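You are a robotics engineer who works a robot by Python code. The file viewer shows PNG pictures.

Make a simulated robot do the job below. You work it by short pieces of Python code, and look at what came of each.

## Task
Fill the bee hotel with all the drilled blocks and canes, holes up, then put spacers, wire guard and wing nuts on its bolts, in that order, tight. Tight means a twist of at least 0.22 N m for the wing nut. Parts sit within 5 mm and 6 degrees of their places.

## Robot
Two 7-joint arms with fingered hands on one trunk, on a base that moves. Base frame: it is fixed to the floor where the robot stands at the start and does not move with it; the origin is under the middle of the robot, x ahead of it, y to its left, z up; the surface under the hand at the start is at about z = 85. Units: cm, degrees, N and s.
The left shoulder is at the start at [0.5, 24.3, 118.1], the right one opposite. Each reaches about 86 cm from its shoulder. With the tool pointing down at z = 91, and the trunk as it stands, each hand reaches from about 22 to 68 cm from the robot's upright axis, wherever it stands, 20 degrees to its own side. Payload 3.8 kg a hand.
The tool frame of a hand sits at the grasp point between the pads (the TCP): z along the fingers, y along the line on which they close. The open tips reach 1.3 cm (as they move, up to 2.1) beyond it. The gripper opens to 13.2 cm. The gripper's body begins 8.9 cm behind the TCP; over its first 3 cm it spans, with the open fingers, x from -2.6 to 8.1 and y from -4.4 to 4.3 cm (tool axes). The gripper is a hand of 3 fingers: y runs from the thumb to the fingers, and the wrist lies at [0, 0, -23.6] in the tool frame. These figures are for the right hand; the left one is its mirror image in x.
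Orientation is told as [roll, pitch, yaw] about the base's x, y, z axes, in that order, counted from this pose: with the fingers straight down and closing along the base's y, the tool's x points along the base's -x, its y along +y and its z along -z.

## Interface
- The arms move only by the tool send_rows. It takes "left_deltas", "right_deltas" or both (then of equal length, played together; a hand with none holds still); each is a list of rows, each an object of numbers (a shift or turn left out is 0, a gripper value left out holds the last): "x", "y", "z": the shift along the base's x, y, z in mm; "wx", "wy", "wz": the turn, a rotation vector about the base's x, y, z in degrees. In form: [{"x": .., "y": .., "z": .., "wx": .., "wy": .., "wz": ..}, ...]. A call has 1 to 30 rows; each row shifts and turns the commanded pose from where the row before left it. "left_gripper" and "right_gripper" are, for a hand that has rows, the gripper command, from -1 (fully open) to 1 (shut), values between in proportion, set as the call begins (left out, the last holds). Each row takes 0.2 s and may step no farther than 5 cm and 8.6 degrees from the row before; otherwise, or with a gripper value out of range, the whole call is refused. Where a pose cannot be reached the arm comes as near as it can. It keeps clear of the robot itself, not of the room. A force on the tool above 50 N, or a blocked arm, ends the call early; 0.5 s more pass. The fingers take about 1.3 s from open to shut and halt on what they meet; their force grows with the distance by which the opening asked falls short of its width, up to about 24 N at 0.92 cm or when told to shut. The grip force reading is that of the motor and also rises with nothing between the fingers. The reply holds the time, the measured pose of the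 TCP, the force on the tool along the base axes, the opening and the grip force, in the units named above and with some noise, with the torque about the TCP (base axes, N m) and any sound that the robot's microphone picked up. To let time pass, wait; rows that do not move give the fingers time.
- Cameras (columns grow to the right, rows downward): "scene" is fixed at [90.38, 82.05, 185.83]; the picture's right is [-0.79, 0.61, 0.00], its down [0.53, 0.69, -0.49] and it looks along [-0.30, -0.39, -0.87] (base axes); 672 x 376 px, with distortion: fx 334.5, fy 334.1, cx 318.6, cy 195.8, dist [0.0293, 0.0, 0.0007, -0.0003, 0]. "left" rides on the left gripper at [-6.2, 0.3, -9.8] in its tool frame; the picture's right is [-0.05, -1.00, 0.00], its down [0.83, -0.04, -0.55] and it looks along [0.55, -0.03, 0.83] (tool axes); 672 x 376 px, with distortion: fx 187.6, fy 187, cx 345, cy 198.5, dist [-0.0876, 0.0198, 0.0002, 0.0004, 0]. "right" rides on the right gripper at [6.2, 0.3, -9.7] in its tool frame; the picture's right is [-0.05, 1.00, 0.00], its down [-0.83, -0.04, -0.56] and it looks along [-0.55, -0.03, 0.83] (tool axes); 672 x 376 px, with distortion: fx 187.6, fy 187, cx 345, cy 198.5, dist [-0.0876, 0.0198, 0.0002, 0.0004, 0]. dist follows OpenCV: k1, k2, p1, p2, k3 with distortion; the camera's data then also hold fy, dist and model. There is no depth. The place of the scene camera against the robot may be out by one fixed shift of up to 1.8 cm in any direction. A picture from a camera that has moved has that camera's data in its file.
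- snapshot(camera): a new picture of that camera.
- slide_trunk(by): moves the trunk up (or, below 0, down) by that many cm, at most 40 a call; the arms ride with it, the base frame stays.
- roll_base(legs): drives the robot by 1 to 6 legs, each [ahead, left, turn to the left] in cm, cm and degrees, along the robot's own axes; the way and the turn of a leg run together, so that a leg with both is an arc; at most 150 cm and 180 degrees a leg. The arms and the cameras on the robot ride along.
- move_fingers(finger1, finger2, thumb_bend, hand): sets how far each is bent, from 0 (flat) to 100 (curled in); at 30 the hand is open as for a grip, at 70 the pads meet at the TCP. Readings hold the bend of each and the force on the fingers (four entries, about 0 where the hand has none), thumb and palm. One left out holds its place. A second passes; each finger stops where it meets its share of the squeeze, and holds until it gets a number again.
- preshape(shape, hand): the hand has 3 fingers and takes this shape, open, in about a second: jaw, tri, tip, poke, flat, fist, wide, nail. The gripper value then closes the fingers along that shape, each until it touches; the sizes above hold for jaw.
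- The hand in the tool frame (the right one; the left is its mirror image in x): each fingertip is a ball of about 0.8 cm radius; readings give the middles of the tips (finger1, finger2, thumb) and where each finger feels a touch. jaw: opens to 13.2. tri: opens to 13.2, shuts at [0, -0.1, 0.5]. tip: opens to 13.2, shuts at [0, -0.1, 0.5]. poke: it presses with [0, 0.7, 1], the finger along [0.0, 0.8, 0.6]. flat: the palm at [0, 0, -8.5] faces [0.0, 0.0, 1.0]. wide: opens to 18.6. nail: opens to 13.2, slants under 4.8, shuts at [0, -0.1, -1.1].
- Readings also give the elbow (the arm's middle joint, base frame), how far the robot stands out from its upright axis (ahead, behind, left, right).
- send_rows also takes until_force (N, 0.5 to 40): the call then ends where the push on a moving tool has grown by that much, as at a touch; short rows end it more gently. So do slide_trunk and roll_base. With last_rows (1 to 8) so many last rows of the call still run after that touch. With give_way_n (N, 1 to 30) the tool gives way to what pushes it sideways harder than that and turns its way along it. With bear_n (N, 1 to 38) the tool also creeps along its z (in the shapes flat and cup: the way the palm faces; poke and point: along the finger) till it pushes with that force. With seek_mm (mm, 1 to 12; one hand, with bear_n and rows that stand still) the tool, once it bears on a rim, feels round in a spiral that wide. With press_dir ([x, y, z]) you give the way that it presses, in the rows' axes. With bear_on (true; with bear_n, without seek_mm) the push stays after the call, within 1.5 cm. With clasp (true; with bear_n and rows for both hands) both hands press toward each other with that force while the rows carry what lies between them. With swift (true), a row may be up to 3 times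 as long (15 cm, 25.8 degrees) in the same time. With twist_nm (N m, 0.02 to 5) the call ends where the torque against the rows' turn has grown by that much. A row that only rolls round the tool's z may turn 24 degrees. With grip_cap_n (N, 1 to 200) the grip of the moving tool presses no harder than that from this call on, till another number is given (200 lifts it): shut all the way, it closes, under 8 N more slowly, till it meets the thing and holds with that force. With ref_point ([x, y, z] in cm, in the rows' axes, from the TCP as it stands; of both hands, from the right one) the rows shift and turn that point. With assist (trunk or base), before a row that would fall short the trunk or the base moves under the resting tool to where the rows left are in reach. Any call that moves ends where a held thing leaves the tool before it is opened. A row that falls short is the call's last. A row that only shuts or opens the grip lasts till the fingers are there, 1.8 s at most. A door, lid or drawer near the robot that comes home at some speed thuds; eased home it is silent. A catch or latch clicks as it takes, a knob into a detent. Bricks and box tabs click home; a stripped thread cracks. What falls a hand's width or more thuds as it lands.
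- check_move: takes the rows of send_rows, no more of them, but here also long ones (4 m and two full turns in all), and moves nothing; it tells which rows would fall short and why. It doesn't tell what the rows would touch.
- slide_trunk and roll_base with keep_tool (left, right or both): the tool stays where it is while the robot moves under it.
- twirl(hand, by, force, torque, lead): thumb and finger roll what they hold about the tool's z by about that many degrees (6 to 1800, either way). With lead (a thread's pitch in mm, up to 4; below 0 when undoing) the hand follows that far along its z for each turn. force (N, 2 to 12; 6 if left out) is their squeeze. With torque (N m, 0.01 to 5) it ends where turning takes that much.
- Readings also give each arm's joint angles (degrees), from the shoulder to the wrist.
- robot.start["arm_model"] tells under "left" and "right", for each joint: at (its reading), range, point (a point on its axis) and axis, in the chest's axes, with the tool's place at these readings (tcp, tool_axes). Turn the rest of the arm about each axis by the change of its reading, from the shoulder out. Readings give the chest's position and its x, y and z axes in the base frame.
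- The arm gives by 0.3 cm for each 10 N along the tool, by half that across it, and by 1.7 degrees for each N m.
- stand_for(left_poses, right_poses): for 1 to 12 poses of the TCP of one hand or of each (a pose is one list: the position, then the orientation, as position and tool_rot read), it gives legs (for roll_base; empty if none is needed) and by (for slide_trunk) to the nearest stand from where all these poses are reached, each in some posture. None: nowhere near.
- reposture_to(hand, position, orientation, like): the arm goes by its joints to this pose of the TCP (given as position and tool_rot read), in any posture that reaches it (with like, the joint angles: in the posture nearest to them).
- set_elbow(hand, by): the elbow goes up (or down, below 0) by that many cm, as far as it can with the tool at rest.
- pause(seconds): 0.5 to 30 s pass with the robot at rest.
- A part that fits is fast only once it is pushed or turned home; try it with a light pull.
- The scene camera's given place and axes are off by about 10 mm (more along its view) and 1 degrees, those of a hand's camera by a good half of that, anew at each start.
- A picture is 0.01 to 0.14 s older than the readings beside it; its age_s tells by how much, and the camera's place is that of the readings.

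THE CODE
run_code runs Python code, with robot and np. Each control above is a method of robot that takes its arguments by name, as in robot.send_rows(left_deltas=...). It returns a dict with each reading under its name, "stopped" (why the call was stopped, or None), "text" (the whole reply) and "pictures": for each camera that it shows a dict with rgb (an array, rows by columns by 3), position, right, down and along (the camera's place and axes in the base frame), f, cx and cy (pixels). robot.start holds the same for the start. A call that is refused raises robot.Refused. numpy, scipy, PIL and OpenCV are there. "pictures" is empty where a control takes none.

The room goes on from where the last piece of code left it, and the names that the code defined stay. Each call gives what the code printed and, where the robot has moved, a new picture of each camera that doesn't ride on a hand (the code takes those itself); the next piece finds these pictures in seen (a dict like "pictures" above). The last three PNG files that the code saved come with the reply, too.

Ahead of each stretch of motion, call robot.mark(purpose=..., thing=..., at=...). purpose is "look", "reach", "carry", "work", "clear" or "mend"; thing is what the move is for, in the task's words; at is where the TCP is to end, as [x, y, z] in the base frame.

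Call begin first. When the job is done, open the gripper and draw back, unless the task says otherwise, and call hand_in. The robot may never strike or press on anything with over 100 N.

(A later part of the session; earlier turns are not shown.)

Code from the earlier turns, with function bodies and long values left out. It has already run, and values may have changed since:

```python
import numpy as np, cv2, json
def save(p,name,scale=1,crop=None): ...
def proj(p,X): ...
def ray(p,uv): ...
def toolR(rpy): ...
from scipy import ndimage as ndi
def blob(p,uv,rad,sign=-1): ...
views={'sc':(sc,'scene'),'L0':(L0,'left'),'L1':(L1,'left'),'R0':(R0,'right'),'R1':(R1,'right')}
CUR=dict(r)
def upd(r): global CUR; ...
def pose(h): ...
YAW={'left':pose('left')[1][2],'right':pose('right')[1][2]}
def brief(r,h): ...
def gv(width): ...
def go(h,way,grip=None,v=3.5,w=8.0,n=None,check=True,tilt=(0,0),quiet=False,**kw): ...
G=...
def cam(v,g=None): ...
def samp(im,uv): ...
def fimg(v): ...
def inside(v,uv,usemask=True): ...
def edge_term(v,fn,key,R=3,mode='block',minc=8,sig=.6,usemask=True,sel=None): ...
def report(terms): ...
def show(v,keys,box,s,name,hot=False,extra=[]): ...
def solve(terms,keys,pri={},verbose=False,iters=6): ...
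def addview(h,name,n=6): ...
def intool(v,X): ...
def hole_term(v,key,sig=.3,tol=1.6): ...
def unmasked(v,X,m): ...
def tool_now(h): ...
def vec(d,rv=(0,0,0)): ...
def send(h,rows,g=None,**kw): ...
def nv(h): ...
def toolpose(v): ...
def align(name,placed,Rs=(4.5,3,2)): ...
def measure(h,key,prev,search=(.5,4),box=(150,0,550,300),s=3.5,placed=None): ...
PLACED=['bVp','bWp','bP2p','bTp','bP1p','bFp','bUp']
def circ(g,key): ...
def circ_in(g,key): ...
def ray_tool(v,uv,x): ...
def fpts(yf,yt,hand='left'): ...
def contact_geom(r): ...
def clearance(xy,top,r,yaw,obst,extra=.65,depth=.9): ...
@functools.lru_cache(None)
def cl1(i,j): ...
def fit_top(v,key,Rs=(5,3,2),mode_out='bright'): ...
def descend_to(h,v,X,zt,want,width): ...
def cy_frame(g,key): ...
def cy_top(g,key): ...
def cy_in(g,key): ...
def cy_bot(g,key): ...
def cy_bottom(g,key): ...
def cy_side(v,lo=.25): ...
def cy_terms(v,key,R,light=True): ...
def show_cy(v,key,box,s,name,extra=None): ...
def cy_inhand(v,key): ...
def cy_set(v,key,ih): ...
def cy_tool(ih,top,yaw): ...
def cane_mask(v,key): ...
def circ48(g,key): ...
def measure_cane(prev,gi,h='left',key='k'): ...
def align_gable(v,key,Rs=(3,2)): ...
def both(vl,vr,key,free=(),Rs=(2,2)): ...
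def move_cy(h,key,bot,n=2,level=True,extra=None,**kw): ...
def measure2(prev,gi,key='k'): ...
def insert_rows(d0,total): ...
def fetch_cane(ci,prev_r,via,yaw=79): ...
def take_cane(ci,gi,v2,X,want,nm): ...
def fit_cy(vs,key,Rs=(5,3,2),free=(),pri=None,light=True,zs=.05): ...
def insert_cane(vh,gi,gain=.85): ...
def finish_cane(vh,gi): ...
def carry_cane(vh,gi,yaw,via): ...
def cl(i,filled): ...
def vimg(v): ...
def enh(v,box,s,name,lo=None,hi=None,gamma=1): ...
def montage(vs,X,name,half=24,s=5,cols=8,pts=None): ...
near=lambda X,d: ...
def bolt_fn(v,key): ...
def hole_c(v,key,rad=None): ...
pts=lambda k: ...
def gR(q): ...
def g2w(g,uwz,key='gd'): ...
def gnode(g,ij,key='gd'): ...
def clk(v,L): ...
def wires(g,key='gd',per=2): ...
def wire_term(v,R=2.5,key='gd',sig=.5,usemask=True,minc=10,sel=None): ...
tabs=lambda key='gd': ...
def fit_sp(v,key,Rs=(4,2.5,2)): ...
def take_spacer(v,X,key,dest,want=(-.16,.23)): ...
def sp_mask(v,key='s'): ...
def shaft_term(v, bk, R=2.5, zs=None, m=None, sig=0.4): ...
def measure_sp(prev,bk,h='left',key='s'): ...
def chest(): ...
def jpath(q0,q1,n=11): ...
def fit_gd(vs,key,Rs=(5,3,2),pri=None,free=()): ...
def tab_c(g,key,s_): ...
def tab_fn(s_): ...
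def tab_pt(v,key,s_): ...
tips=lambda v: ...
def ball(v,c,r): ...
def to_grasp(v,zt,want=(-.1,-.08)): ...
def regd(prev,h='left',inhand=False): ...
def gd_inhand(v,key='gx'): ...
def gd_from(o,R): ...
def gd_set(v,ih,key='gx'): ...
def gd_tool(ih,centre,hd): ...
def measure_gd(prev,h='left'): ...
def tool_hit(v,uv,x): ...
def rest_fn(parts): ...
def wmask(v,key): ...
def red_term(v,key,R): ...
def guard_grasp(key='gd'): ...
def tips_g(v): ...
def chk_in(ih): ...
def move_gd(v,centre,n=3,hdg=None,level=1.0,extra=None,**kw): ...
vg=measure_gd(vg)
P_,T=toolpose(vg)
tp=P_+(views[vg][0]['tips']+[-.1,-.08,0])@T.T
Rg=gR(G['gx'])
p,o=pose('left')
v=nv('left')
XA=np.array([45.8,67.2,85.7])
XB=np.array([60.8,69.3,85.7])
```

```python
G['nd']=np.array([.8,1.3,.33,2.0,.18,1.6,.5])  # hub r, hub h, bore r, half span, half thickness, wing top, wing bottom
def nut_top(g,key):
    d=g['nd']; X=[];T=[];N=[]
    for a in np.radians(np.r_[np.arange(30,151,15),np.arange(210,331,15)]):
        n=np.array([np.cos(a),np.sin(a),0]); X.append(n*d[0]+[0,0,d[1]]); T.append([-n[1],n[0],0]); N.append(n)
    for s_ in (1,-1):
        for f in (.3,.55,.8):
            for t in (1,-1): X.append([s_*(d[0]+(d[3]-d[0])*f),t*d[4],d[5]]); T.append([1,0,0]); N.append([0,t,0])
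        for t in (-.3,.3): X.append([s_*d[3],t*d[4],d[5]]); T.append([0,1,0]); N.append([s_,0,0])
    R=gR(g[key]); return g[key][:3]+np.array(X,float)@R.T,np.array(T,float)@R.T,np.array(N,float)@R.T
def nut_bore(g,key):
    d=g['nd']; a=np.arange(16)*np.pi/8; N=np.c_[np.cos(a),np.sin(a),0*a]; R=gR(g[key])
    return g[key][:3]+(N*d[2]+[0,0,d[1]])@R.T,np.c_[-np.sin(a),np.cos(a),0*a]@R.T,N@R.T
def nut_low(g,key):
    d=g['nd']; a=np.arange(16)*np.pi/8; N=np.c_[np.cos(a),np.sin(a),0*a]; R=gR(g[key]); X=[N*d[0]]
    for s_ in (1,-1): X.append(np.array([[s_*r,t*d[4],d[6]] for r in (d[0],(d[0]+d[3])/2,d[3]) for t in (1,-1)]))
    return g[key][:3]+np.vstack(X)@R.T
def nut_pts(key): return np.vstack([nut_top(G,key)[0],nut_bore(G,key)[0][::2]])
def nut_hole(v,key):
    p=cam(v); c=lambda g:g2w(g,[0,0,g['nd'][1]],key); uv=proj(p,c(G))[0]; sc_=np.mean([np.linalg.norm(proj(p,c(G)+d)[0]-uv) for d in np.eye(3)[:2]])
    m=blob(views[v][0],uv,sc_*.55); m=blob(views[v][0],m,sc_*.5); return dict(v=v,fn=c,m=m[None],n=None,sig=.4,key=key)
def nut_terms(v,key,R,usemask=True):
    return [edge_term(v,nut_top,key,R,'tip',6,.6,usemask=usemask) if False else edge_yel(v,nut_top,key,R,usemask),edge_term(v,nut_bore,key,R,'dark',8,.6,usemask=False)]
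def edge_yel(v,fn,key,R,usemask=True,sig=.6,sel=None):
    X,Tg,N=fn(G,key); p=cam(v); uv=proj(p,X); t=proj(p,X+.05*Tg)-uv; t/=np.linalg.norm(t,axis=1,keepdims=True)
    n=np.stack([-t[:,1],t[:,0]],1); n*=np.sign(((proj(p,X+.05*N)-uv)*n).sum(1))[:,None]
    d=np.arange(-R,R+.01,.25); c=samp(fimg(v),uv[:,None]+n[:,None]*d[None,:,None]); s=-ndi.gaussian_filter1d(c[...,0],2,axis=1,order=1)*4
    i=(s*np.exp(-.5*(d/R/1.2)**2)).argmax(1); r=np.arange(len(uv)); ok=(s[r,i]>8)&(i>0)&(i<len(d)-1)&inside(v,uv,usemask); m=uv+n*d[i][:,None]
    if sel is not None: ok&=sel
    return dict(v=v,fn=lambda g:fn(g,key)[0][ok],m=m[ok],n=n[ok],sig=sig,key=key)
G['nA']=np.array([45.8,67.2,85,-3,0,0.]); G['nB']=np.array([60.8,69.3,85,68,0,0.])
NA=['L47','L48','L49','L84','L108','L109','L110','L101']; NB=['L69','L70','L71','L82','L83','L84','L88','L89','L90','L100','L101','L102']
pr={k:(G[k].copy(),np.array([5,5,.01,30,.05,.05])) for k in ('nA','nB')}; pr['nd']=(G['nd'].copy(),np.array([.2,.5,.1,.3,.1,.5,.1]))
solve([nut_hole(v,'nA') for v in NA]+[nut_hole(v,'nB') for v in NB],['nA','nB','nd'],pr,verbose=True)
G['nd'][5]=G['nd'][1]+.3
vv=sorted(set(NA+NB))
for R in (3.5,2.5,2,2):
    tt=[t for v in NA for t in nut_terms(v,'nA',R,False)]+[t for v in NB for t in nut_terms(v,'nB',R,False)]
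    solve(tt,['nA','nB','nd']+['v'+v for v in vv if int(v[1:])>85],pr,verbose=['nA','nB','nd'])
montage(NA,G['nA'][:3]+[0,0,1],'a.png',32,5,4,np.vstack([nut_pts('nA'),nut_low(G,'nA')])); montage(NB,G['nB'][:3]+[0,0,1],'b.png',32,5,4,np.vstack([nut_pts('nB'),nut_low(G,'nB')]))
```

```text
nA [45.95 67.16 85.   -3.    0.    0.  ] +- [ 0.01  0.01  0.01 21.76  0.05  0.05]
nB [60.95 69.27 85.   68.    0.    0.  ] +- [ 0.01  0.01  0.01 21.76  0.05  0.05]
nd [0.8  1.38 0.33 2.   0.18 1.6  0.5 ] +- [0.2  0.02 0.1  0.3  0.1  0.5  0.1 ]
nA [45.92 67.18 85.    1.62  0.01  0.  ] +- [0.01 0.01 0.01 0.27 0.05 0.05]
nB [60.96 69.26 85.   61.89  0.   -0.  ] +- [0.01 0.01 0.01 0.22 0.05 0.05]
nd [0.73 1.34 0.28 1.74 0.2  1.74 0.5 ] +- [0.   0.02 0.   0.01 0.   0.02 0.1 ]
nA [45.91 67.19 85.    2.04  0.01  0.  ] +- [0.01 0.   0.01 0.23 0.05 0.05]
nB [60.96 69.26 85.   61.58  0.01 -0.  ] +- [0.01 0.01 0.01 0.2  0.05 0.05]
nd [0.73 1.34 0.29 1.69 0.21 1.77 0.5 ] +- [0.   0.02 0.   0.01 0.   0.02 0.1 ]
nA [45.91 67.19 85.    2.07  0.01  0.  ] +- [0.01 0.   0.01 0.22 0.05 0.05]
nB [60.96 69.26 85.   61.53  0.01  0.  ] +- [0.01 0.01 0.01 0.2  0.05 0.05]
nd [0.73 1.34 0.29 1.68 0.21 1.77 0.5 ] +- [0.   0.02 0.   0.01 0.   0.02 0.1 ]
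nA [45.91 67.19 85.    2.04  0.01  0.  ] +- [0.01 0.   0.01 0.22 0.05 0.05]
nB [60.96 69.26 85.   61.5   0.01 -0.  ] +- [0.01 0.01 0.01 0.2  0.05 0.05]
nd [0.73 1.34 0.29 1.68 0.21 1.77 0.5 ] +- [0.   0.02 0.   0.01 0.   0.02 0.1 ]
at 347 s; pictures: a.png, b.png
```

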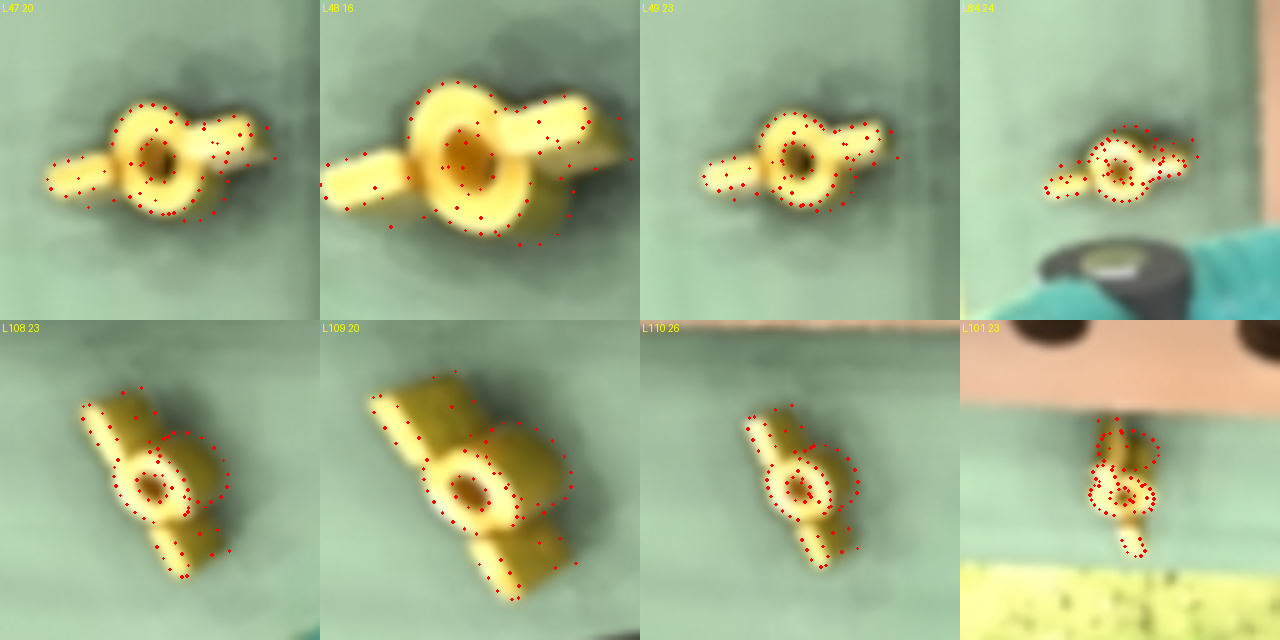

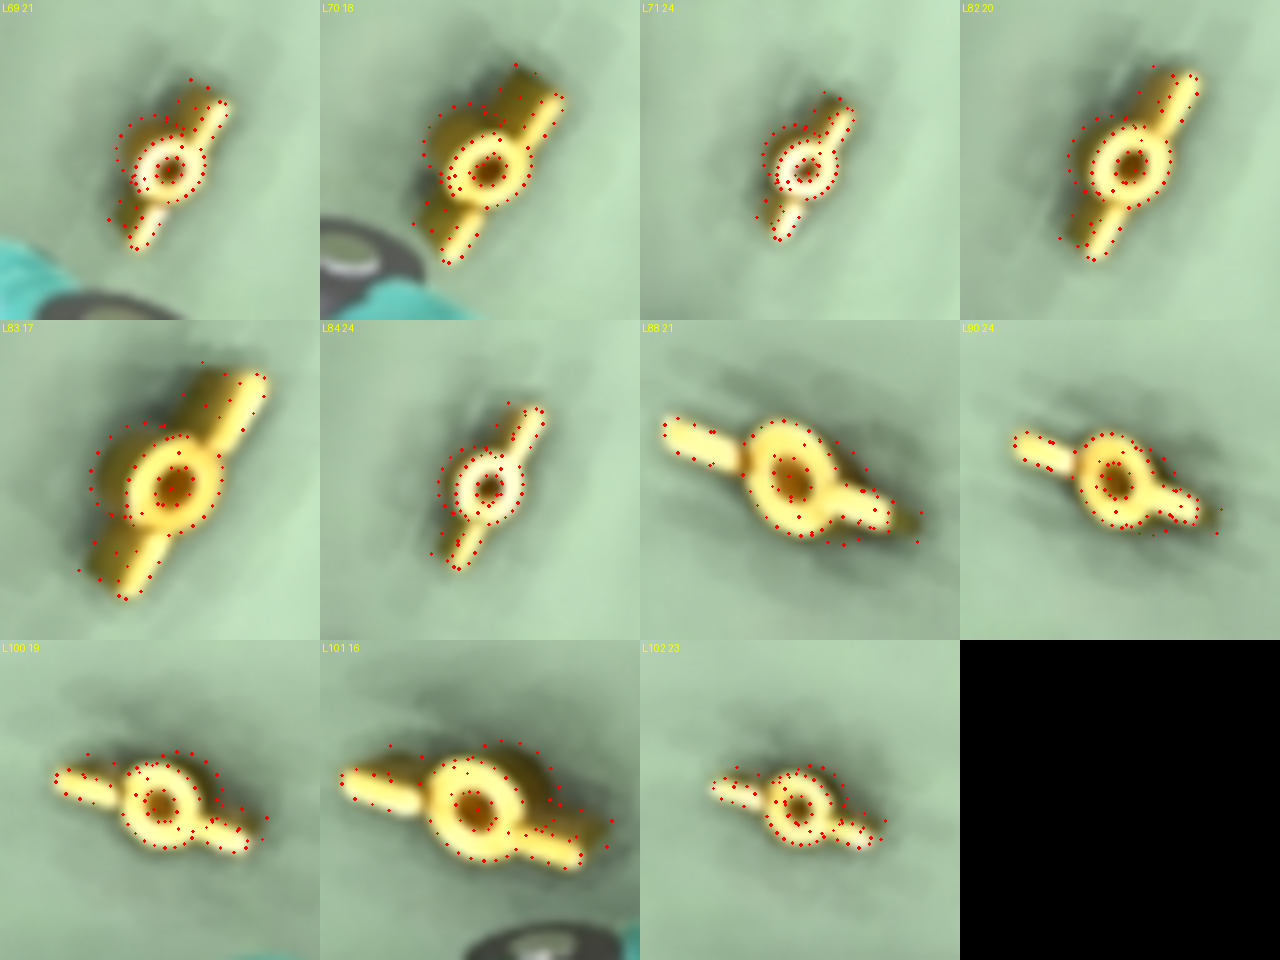

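```python
G['nd']=np.array([.73,1.34,.29,1.68,.21,1.77,.6])
WN=(-.08,.19)
def fit_nut(v,key,k2='nx',Rs=(4,2.5,2),pri=None,hole=True):
    if key!=k2: G[k2]=G[key].copy()
    pr={k2:(G[k2].copy(),np.array([1,1,.02,20,.1,.1]) if pri is None else np.array(pri))}
    if hole: solve([nut_hole(v,k2)],[k2],pr)
    for R in Rs[1:]:
        tt=nut_terms(v,k2,R,False); solve(tt,[k2],pr,verbose=(R==Rs[-1]))
    report(tt); return G[k2]
def nut_show(v,name,key='nx',half=45,s=9,extra=None):
    u=proj(cam(v),G[key][None,:3]+[0,0,1])[0]; X=np.vstack([nut_pts(key)]+([extra] if extra is not None else []))
    show(v,[],(int(u[0])-half-15,int(u[1])-half,int(u[0])+half+15,int(u[1])+half),s,name,False,X)
yw=G['nB'][3]; t=G['nB'][:3]-toolR([0,0,yw])@[*WN,0]
robot.mark(purpose='reach',thing='wing nut',at=[t[0],t[1],86.45])
go('left',[[54,27,98,12],[59.5,58,94.5,52],[t[0],t[1],89.3,yw]],grip=gv(3.6))
v=nv('left'); addview('left',v); q=fit_nut(v,'nB'); print(v,'nut foot in tool',intool(v,q[:3]).round(2),'heading',q[3].round(1)); nut_show(v,'a.png')
```

```text
left t 351.3 stop: None pos [61.2, 69.1, 89.15] rot [-0.1, 0.1, 61.9] F [0.2, -0.5, -0.7] M [0.02, -0.02, 0.01] w 3.78 gf 0.0 q [50.9, 100.8, -64.6, 92.0, -77.4, 66.8, -13.9]
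   >> left joints allow a turn about the tool's z of: [150.0, -180.0]
nx [61.03 69.17 85.   61.09  0.01 -0.  ] +- [0.01 0.01 0.02 0.59 0.1  0.1 ]
L132/nx/e n50 0.08
L132 nut foot in tool [-0.25  0.34  4.18] heading 61.1
at 351 s; pictures: scene, a.png
```

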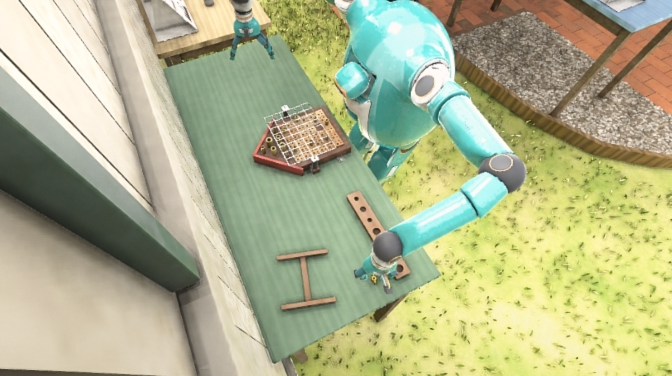

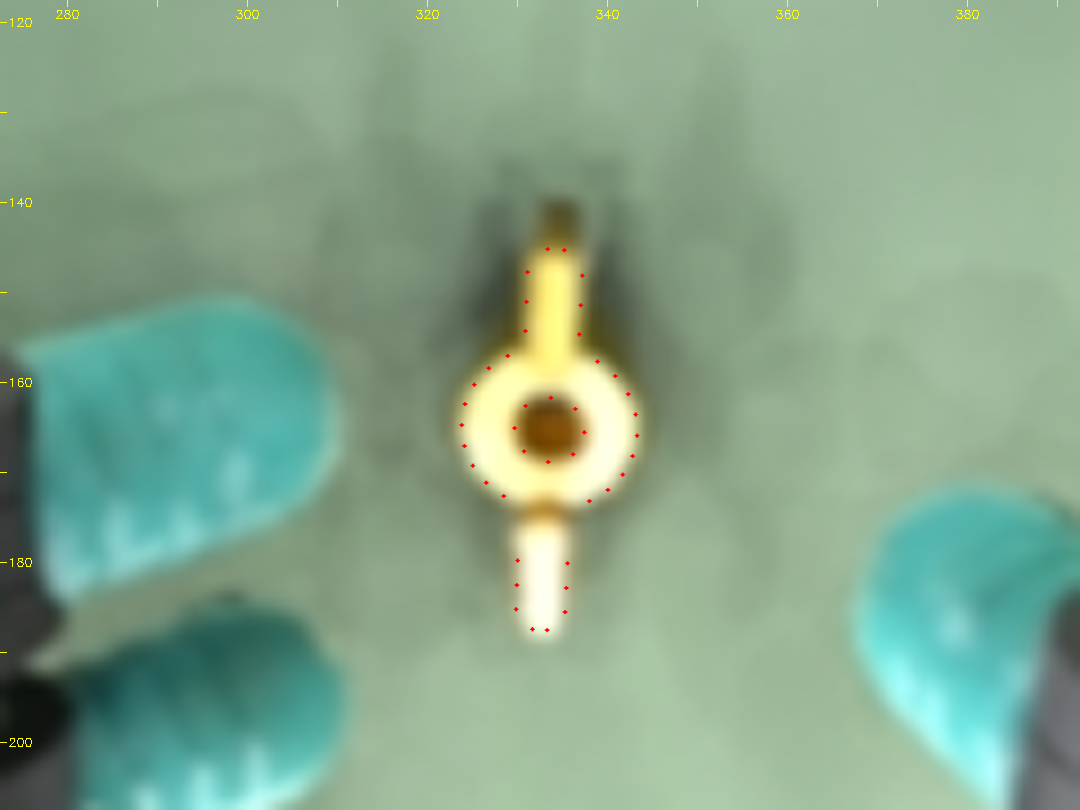

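```python
def nut_down(v,key,zt=1.47,width=2.7):
    s=intool(v,G['nx'][:3]); p,T=tool_now('left'); d=T@np.array([s[0]-WN[0],s[1]-WN[1],0]); d[2]=-(s[2]-zt)
    dy=(G['nx'][3]-pose('left')[1][2]+90)%180-90
    f=np.array([.2,.2,.2,.17,.14,.09]); g=np.array([.4,.4,.2,0,0,0])
    r=send('left',[vec([d[0]*b,d[1]*b,d[2]*a],[0,0,dy*b]) for a,b in zip(f,g)],gv(width),until_force=4)
    v2=nv('left'); addview('left',v2); q=fit_nut(v2,'nx'); print(v2,'nut foot in tool',intool(v2,q[:3]).round(2),'heading',q[3].round(1)); nut_show(v2,'a.png'); return v2
v=nut_down(v,'nB')
```

```text
left t 352.9 stop: None pos [61.01, 69.23, 86.46] rot [-0.1, 0.0, 61.3] F [-1.3, 0.4, -0.6] M [-0.03, 0.02, -0.02] w 2.69 gf 0.2 q [48.7, 98.8, -65.6, 91.0, -78.6, 63.6, -14.4]
   >> left joints allow a turn about the tool's z of: [150.0, -180.0]
nx [60.95 69.17 85.   60.48  0.01 -0.  ] +- [0.01 0.01 0.02 0.49 0.1  0.1 ]
L133/nx/e n50 0.16
L133 nut foot in tool [-0.17  0.09  1.37] heading 60.5
at 353 s; pictures: scene, a.png
```

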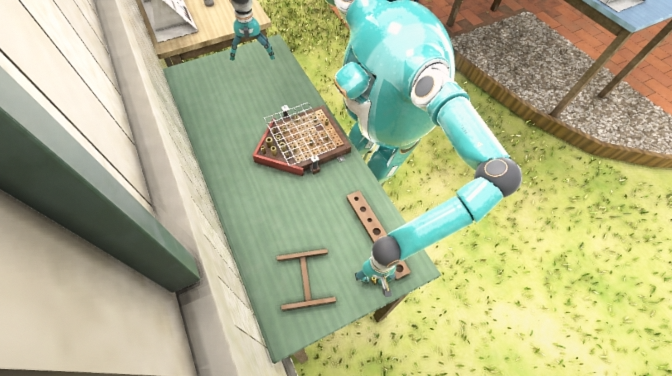

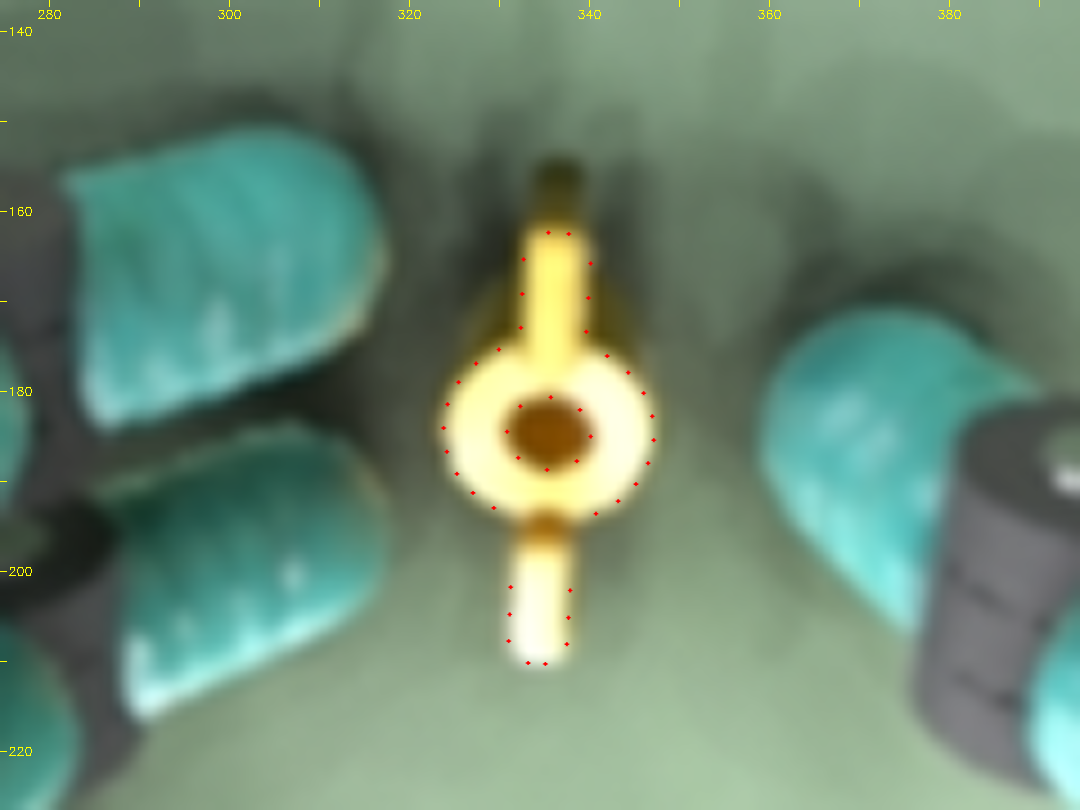

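```python
def nut_take(v,dest):
    ih=gd_inhand(v,'nx')
    send('left',[{}]*4,1,grip_cap_n=7.9); print(CUR['left_fingertips'],CUR['left_finger forces'],CUR.get('left_touch'))
    robot.mark(purpose='carry',thing='wing nut',at=[dest[0],dest[1],95.2])
    send('left',[vec([0,0,d]) for d in (.3,.6,.8,.9,.8)]); print(CUR['left_fingertips'],CUR['left_finger forces'],CUR.get('left_touch'))
    return nut_inhand(ih)
def nut_inhand(ih,name='a.png'):
    v=nv('left'); addview('left',v); gd_set(v,ih,'nx')
    q=fit_nut(v,'nx',pri=[.4,.4,.12,15,8,8],Rs=(4,4,2.5,2)); ih2=gd_inhand(v,'nx')
    print(v,'foot in tool',ih2[0].round(2),'axis in tool',ih2[1][:,2].round(3),'tilt',q[4:].round(1)); nut_show(v,name,half=35,s=10,extra=nut_low(G,'nx')); return v,ih2
v,ihn=nut_take(v,G['bR'])
```

```text
left t 354.9 stop: None pos [61.02, 69.21, 86.48] rot [-0.1, 0.0, 61.3] F [1.8, -0.3, 0.2] M [-0.01, 0.0, -0.03] w 0.54 gf 8.1 q [48.7, 98.8, -65.6, 91.0, -78.6, 63.6, -14.4]
   >> left joints allow a turn about the tool's z of: [150.0, -180.0]
[[-1.16, 1.09, 0.54], [1.13, 1.03, 0.48], [0.04, -1.1, 0.45]] [3.5, 3.8, 0.0, 0.0, 7.0, 0.0] [[-1.14, 0.51, 0.48], [1.14, 0.45, 0.5], [0.01, -0.37, 0.34]]
left t 356.4 stop: None pos [61.04, 69.27, 89.89] rot [-0.2, -0.1, 61.3] F [0.7, -0.2, -0.5] M [0.0, -0.02, 0.02] w 0.54 gf 7.6 q [50.5, 101.7, -63.7, 92.4, -77.0, 67.3, -14.7]
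   >> left joints allow a turn about the tool's z of: [150.0, -180.0]
[[-1.16, 1.09, 0.54], [1.13, 1.03, 0.48], [0.04, -1.1, 0.45]] [3.5, 3.8, 0.0, 0.0, 7.1, 0.0] [[-1.13, 0.52, 0.52], [1.06, 0.41, 0.48], [0.0, -0.41, 0.39]]
nx [60.89 69.17 88.43 61.68 -3.19 -2.45] +- [0.06 0.07 0.1  0.5  1.5  1.55]
L134/nx/e n50 0.21
L134 foot in tool [-0.05  0.1   1.49] axis in tool [-0.026  0.063 -0.998] tilt [-3.2 -2.4]
at 356 s; pictures: scene, a.png
```

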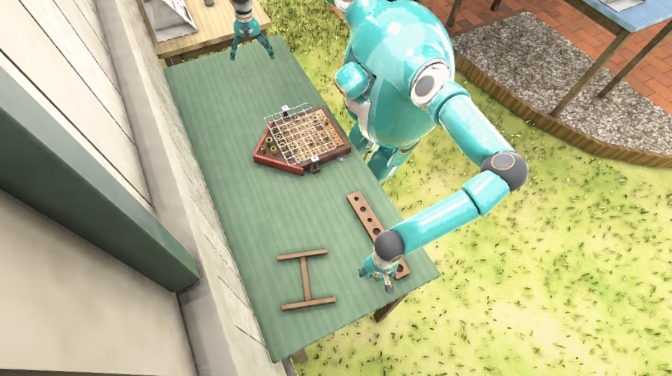

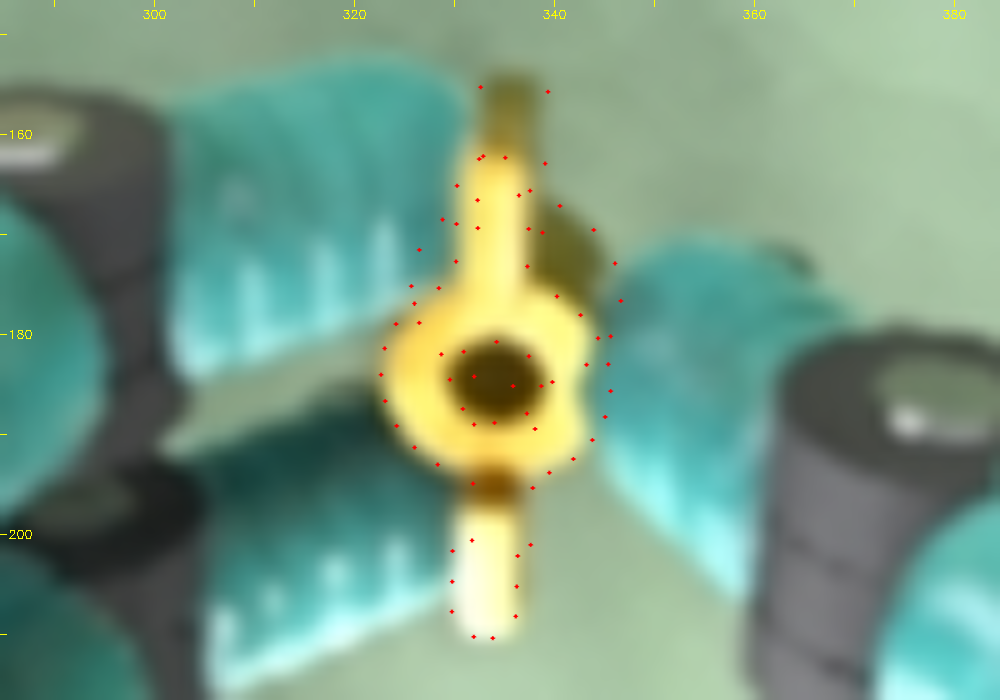

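```python
G['gp']=np.array([49.14,13.42,92.40,79.32,0,0.])
def align_g(v,Rs=(3,2)):
    m=ndi.binary_dilation(wmask(v,'gp'),iterations=2)
    for R in Rs:
        tt=[wire_term(v,R,'gp',sig=1.5)]
        for k in PLACED:
            t=hole_term(v,k,.6,R); keep=unmasked(v,t['fn'](G),m) if len(t['m']) else np.zeros(0,bool)
            f=t['fn']; t['fn']=(lambda f,keep:lambda g:f(g)[keep])(f,keep); t['m']=t['m'][keep]; tt.append(t)
        G['gp0']=G['gp'].copy()
        solve(tt,['v'+v,'gp'],{'gp':(np.array([49.14,13.42,92.40,79.32,0,0.]),np.array([.08,.08,.04,.3,.3,.3]))},verbose=(R==Rs[-1]))
    report(tt)
def nut_over(ih,bk,name='a.png'):
    v,ih2=nut_inhand(ih,name); align_g(v); gd_set(v,ih2,'nx')
    print('foot - tip',(G['nx'][:3]-G[bk]).round(2),' bore top - tip',(g2w(G,[0,0,1.34],'nx')[0]-G[bk]).round(2))
    s_=1 if bk=='bL' else -1; tab=g2w(G,[[s_*(13.03+a),b,.25] for a in (-1.1,1.2) for b in (-1.2,1.2)],'gp')
    nut_show(v,name,half=50,s=8,extra=np.vstack([np.array([G[bk]-[0,0,z] for z in (0,.4,.8,1.13)]),tab])); return v,ih2
YS=146
t=G['bR']+[0,0,.55]-toolR([0,0,YS])@[-.06,.14,1.45]; print(t)
r=go('left',[[59,58,96.5,75],[53.5,28,98.5,112],[t[0]+.6,t[1]+2,97.7,YS-2],[t[0],t[1]+.1,t[2],YS]])
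assert not r['stopped']
v,ihn=nut_over(ihn,'bR')
vr=nv('right'); addview('right',vr); u=proj(cam(vr),G['bR'][None])[0]
show(vr,[],(int(u[0])-35,int(u[1])-30,int(u[0])+35,int(u[1])+35),13,'b.png',False,np.vstack([nut_low(G,'nx')[:16:2],[G['bR']-[0,0,z] for z in (0,.6,1.13)]]))
```

```text
[46.8327971   0.69755316 95.79223768]
left t 361.1 stop: None pos [46.93, 0.45, 95.73] rot [0.1, 0.0, 145.6] F [0.0, 1.7, -0.2] M [-0.01, -0.03, 0.02] w 0.53 gf 7.9 q [97.2, 11.3, -71.5, 86.3, -92.1, 91.2, 160.1]
   >> left joints allow a turn about the tool's z of: [330.0, -10.0]
nx [ 47.14   0.24  94.04 145.41   4.01  -5.03] +- [0.07 0.06 0.1  0.56 1.64 1.62]
L135/nx/e n50 0.49
L135 foot in tool [0.05 0.03 1.66] axis in tool [-0.033  0.113 -0.993] tilt [ 4. -5.]
vL135 [-0.02  0.02  0.05 -0.02 -0.14 -0.03] +- [0.09 0.07 0.07 0.03 0.03 0.03]
gp [49.15 13.45 92.37 79.24  0.02  0.25] +- [0.02 0.02 0.03 0.12 0.18 0.19]
L135/gp/e n130 0.23; L135/bVp/p n2 0.18; L135/bWp/p n8 0.24; L135/bTp/p n14 0.34; L135/bP1p/p n10 0.40; L135/bFp/p n8 0.43; L135/bUp/p n12 0.27
foot - tip [ 0.31 -0.33  0.2 ]  bore top - tip [ 0.19 -0.42  1.53]
at 361 s; pictures: scene, a.png, b.png
```

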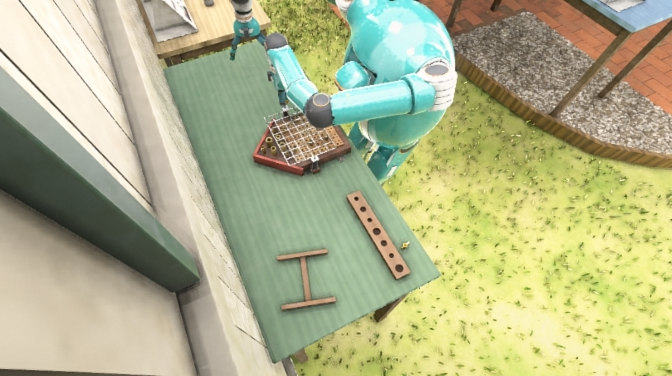

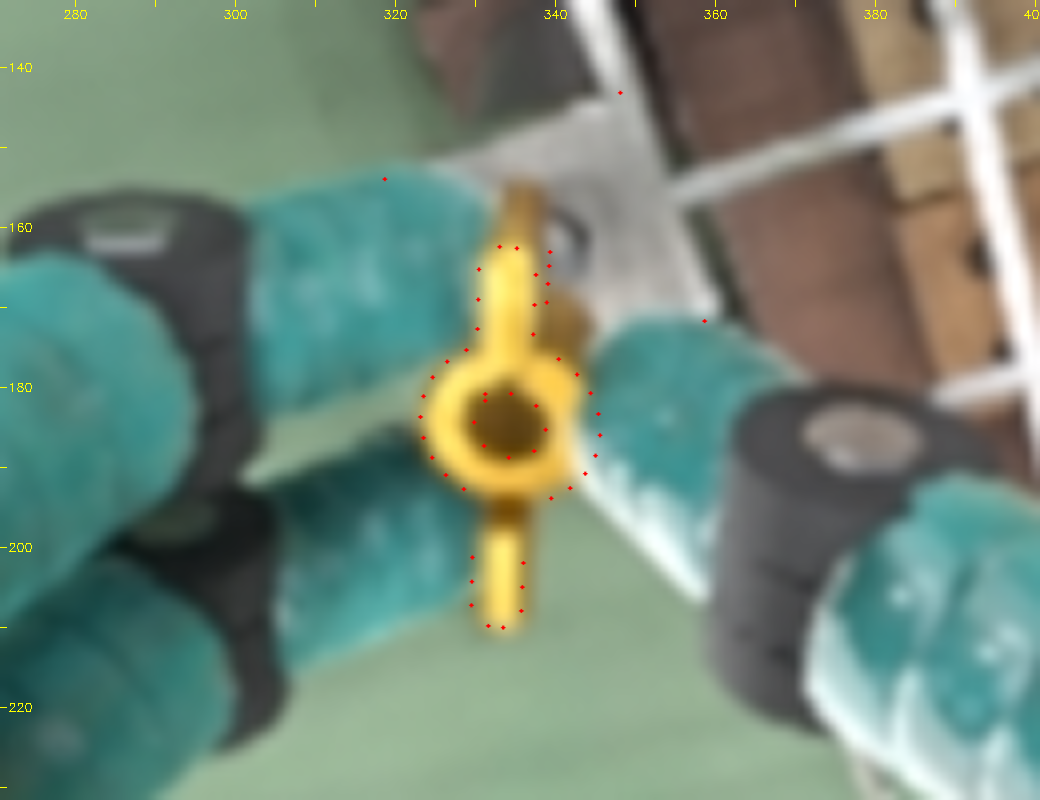

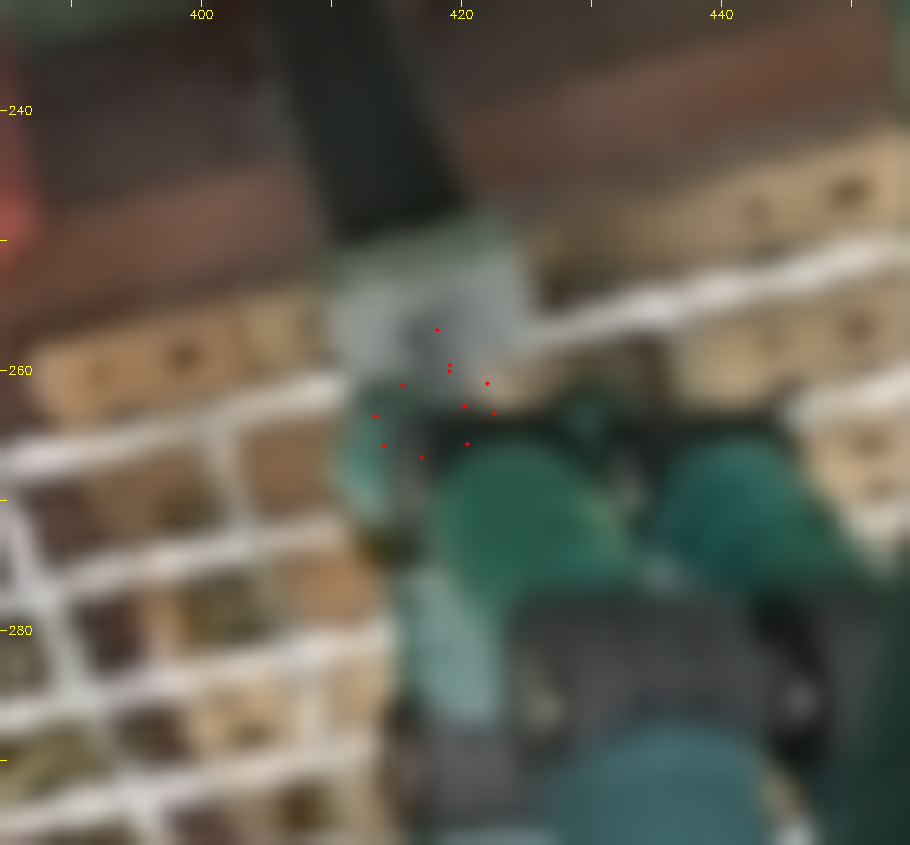

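```python
def nut_off(bk,zf,foot_dy=-.05,name='a.png'):
    # nut's bore top from the picture, at the known depth in the hand
    v=nv('left'); addview('left',v); align_g(v); P_,T=toolpose(v)
    m=blob(views[v][0],NUV[0],5.5); m=blob(views[v][0],m,5.3); p=cam(v); d=ray(p,m); d=np.ravel(d[1] if isinstance(d,tuple) else d)
    o=T.T@(p['position']-P_); d=T.T@d; top=o+d*((zf-1.34)-o[2])/d[2]; foot=top+[0,foot_dy,1.34]
    off=P_+T@foot-G[bk]; print(v,'bore px',m.round(1),'foot in tool',foot.round(2),'foot - tip',off.round(2))
    G['nx']=np.r_[P_+T@foot,pose('left')[1][2],0,0]
    nut_show(v,name,half=40,s=9,extra=np.array([G[bk]-[0,0,z] for z in (0,.4,.8,1.13)])); return v,off,foot
NUV=[np.array([333.8,184.5])]
send('left',[vec([-.05,.15,-.1]),vec([-.05,.15,-.12])])
v,off,foot=nut_off('bR',1.40)
```

```text
left t 361.7 stop: None pos [46.78, 0.97, 95.58] rot [0.2, 0.1, 145.5] F [0.1, -0.2, -0.1] M [-0.02, 0.0, 0.04] w 0.5 gf 8.1 q [96.7, 11.8, -71.7, 87.7, -92.3, 91.0, 160.8]
   >> left joints allow a turn about the tool's z of: [330.0, -10.0]
vL137 [-0.03  0.03  0.03 -0.08 -0.1  -0.05] +- [0.09 0.07 0.07 0.03 0.03 0.03]
gp [49.14 13.45 92.37 79.28  0.04  0.2 ] +- [0.02 0.02 0.03 0.11 0.17 0.18]
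L137/gp/e n136 0.18; L137/bVp/p n2 0.30; L137/bWp/p n8 0.20; L137/bTp/p n16 0.40; L137/bP1p/p n10 0.51; L137/bFp/p n8 0.41; L137/bUp/p n12 0.26
L137 bore px [334.  184.9] foot in tool [-0.13  0.13  1.4 ] foot - tip [-0.15  0.06  0.28]
at 362 s; pictures: scene, a.png
```

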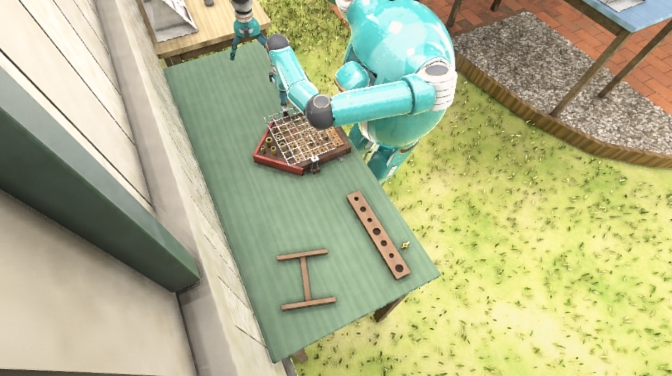

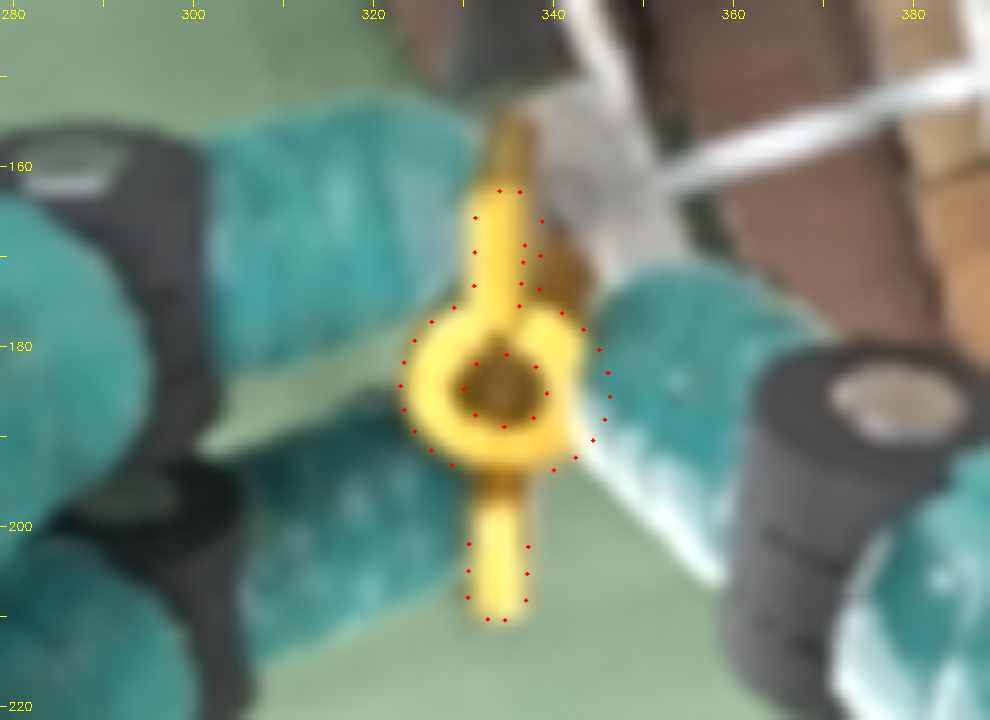

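```python
robot.mark(purpose='work',thing='wing nut',at=[46.85,.85,94.1])
r=send('left',[vec([.11,-.05,-.05]),vec([0,0,-.1]),vec([0,0,-.12]),vec([0,0,-.12]),vec([0,0,-.12]),vec([0,0,-.12]),vec([0,0,-.12]),vec([0,0,-.12])],until_force=2.5)
print(r['text'][-200:], r.get('sounds'),r.get('sound'))
v,off,foot=nut_off('bR',1.40)
```

```text
left t 363.7 stop: None pos [46.88, 0.95, 94.71] rot [0.4, 0.0, 145.5] F [-0.8, -1.3, 0.3] M [0.02, 0.01, 0.02] w 0.5 gf 8.1 q [96.1, 11.7, -72.4, 87.4, -93.0, 90.3, 160.4]
   >> left joints allow a turn about the tool's z of: [330.0, -10.0]
, heading: [14.96, 20.37, -10.6]
stands out: [46.7, 28.0, 31.0, 60.5]
chest position: [13.39, 20.7, 118.26]
chest axes: [[0.9754, -0.1806, -0.1267], [0.182, 0.9833, 0.0001], [0.1246, -0.0232, 0.9919]] None None
vL138 [-0.07  0.07  0.01 -0.14 -0.16 -0.1 ] +- [0.09 0.07 0.07 0.02 0.03 0.03]
gp [49.15 13.45 92.36 79.25 -0.06  0.23] +- [0.02 0.02 0.03 0.12 0.19 0.18]
L138/gp/e n117 0.18; L138/bVp/p n2 0.32; L138/bWp/p n8 0.28; L138/bTp/p n12 0.40; L138/bP1p/p n10 0.49; L138/bFp/p n10 0.29; L138/bUp/p n12 0.24
L138 bore px [334.4 184.3] foot in tool [-0.17  0.11  1.4 ] foot - tip [ 0.01  0.07 -0.56]
at 364 s; pictures: scene, a.png
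```

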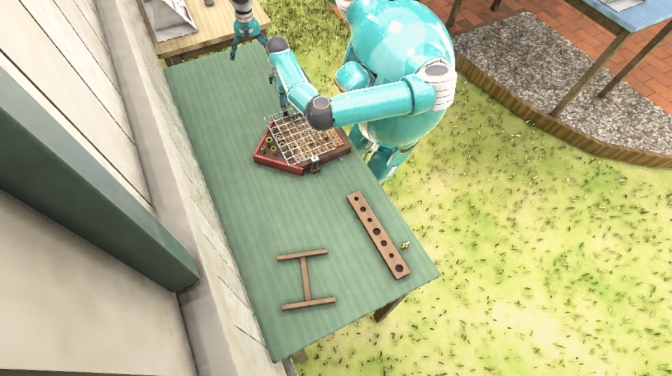

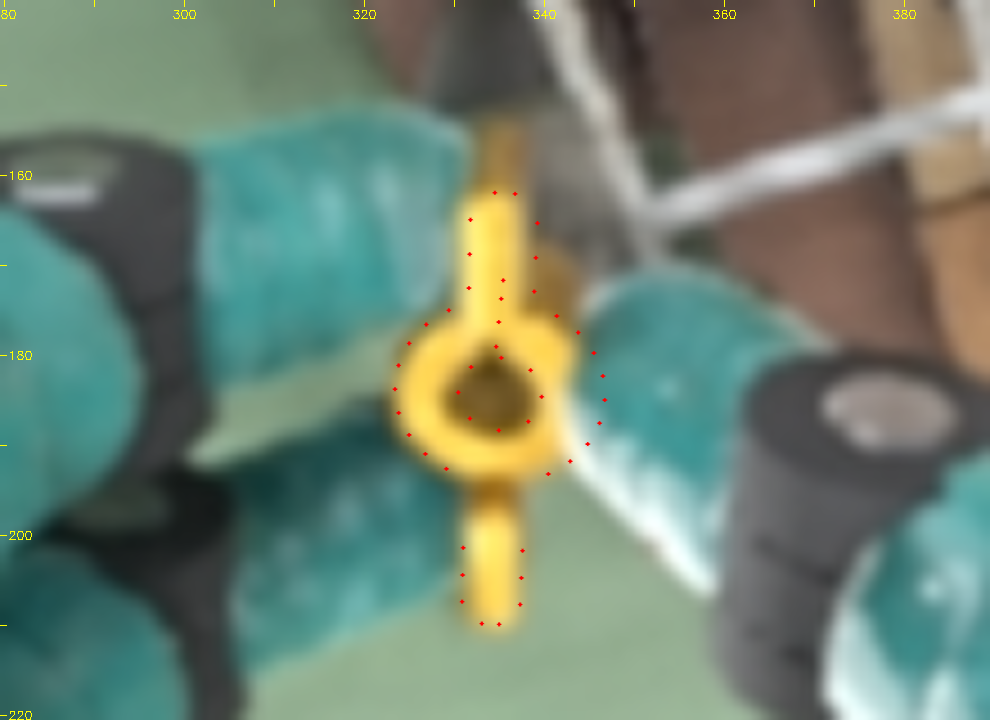

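```python
def refp(y=.28,x=0.):
    p,T=tool_now('left'); return [float(a) for a in T@[x,y,0]]
def turn(deg,step=22.5,g=None,pre=0,post=0,**kw):
    n=int(np.ceil(abs(deg)/step-1e-6)); rows=[{}]*pre+[dict(wz=deg/n)]*n+[{}]*post
    a=dict(left_deltas=rows,ref_point=refp(),**kw)
    if g is not None: a['left_gripper']=g
    r=upd(robot.send_rows(**a)); brief(r,'left'); YAW['left']=pose('left')[1][2]
    print('   ',r['left_fingertips'],r['left_finger forces'],[l for l in r['text'].split('\n') if 'sound' in l or 'hear' in l or 'click' in l or 'crack' in l]); return r
r=turn(-315,21,pre=2,bear_n=3,twist_nm=.15)
v,off,foot=nut_off('bR',1.40)
```

```text
left t 367.8 stop: None pos [46.65, 0.96, 94.3] rot [0.5, 0.1, -169.3] F [-0.1, -1.8, 2.9] M [-0.05, -0.01, 0.05] w 0.44 gf 8.2 q [98.9, 12.4, -76.3, 88.0, -90.4, 86.3, -153.6]
   >> left joints allow a turn about the tool's z of: [10.0, -330.0]
    [[-1.16, 1.09, 0.54], [1.13, 1.03, 0.48], [0.04, -1.1, 0.45]] [5.2, 4.5, 0.0, 0.0, 7.3, 0.0] []
vL139 [ 0.03 -0.11  0.01 -0.03 -0.02 -0.16] +- [0.08 0.06 0.06 0.02 0.03 0.03]
gp [49.14 13.44 92.36 79.35  0.05  0.05] +- [0.02 0.03 0.03 0.11 0.13 0.18]
L139/gp/e n156 0.24; L139/bVp/p n20 0.27; L139/bWp/p n20 0.37; L139/bP2p/p n16 0.16; L139/bTp/p n12 0.28; L139/bP1p/p n8 0.29; L139/bFp/p n2 0.18; L139/bUp/p n2 0.08
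L139 bore px [330.2 186.1] foot in tool [-0.03  0.37  1.4 ] foot - tip [ 0.16 -0.21 -1.03]
at 368 s; pictures: scene, a.png
```

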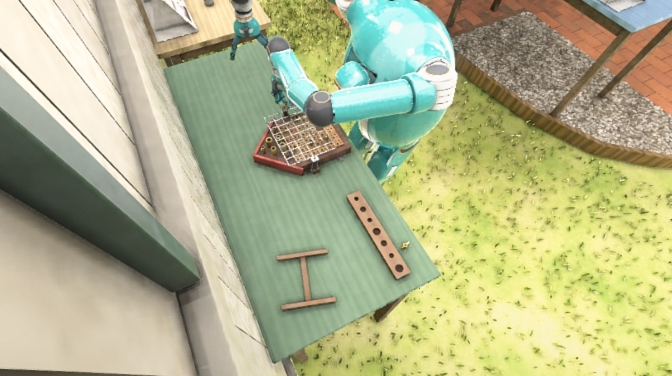

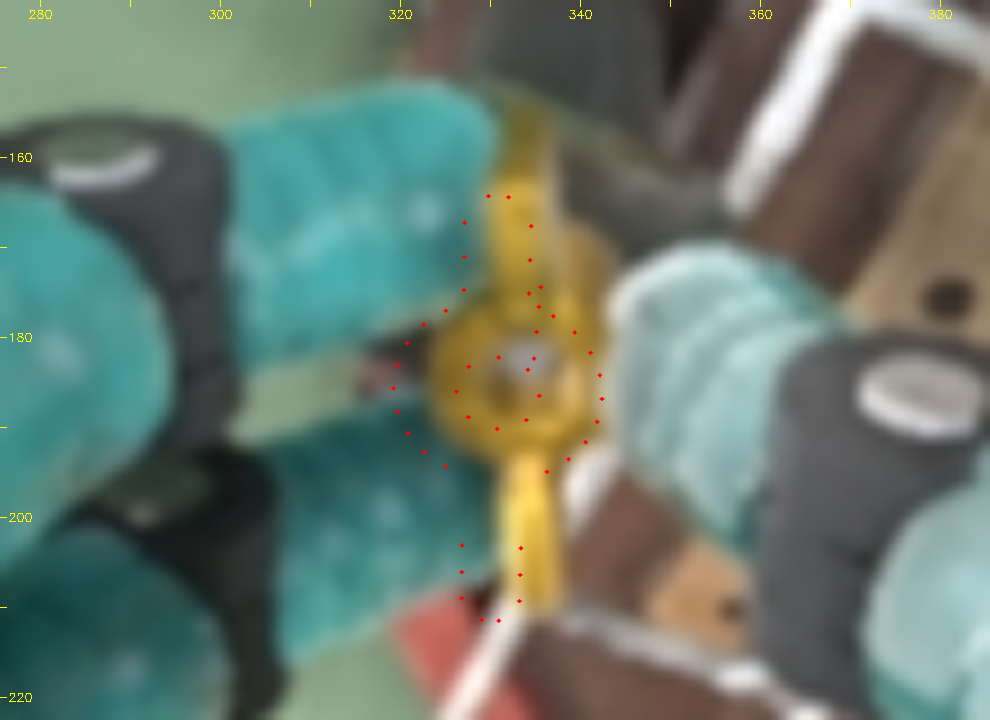

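```python
def back(deg=180,width=3.9,up=.1):
    n=int(np.ceil(deg/23)); rows=[{}]+[dict(wz=deg/n,z=up*10/n)]*n
    r=upd(robot.send_rows(left_deltas=rows,left_gripper=gv(width),ref_point=refp())); brief(r,'left'); YAW['left']=pose('left')[1][2]; return r
def nut_on(bk,hdg,z,name='a.png'):
    v=nv('left'); addview('left',v); align_g(v)
    G['nx']=np.r_[G[bk][:2],z,hdg,0,0]; pr={'nx':(G['nx'].copy(),np.array([.03,.03,.5,20,.1,.1]))}
    for R in (5,3,2):
        tt=[edge_blue(v,nut_top,'nx',R)]; solve(tt,['nx'],pr,verbose=(R==2))
    report(tt); print(v,'foot z %.2f'%G['nx'][2],'heading %.1f'%G['nx'][3],'| in tool',intool(v,G['nx'][:3]).round(2),'yaw',pose('left')[1][2])
    nut_show(v,name,half=40,s=9,extra=nut_low(G,'nx')[:16]); return v
def edge_blue(v,fn,key,R,sig=.6):
    # brass against steel, fingers and wood: edge in (red+green)/2 - blue
    X,Tg,N=fn(G,key); p=cam(v); uv=proj(p,X); t=proj(p,X+.05*Tg)-uv; t/=np.linalg.norm(t,axis=1,keepdims=True)
    n=np.stack([-t[:,1],t[:,0]],1); n*=np.sign(((proj(p,X+.05*N)-uv)*n).sum(1))[:,None]
    d=np.arange(-R,R+.01,.25); c=samp(fimg(v),uv[:,None]+n[:,None]*d[None,:,None]); s=-ndi.gaussian_filter1d(c[...,0]*1.0-c[...,2]*.7,2,axis=1,order=1)*4
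    i=(s*np.exp(-.5*(d/R/1.2)**2)).argmax(1); r=np.arange(len(uv)); ok=(s[r,i]>6)&(i>0)&(i<len(d)-1); m=uv+n*d[i][:,None]
    return dict(v=v,fn=lambda g:fn(g,key)[0][ok],m=m[ok],n=n[ok],sig=sig,key=key)
r=back(183)
v=nut_on('bR',pose('left')[1][2],92.77)
```

```text
left t 371.1 stop: None pos [46.66, 0.48, 94.37] rot [0.1, 0.1, 14.0] F [-0.4, -0.4, -1.1] M [0.03, -0.03, 0.03] w 3.78 gf 0.0 q [98.8, 11.4, -75.7, 86.2, -90.3, 87.2, 28.8]
   >> left joints allow a turn about the tool's z of: [200.0, -140.0]
vL140 [ 0.11 -0.03 -0.06 -0.06  0.13  0.15] +- [0.08 0.06 0.07 0.02 0.03 0.03]
gp [49.15 13.43 92.41 79.32  0.09  0.07] +- [0.02 0.02 0.03 0.12 0.19 0.22]
L140/gp/e n85 0.25; L140/bVp/p n8 0.20; L140/bWp/p n2 0.37; L140/bP2p/p n12 0.56; L140/bTp/p n10 0.34; L140/bP1p/p n22 0.38; L140/bFp/p n10 0.23; L140/bUp/p n8 0.13
nx [46.71  0.57 92.95 14.81  0.02  0.  ] +- [0.03 0.01 0.05 0.48 0.1  0.1 ]
L140/nx/e n34 0.04
L140 foot z 92.95 heading 14.8 | in tool [-0.21  0.08  1.33] yaw 14.0
at 371 s; pictures: scene, a.png
```

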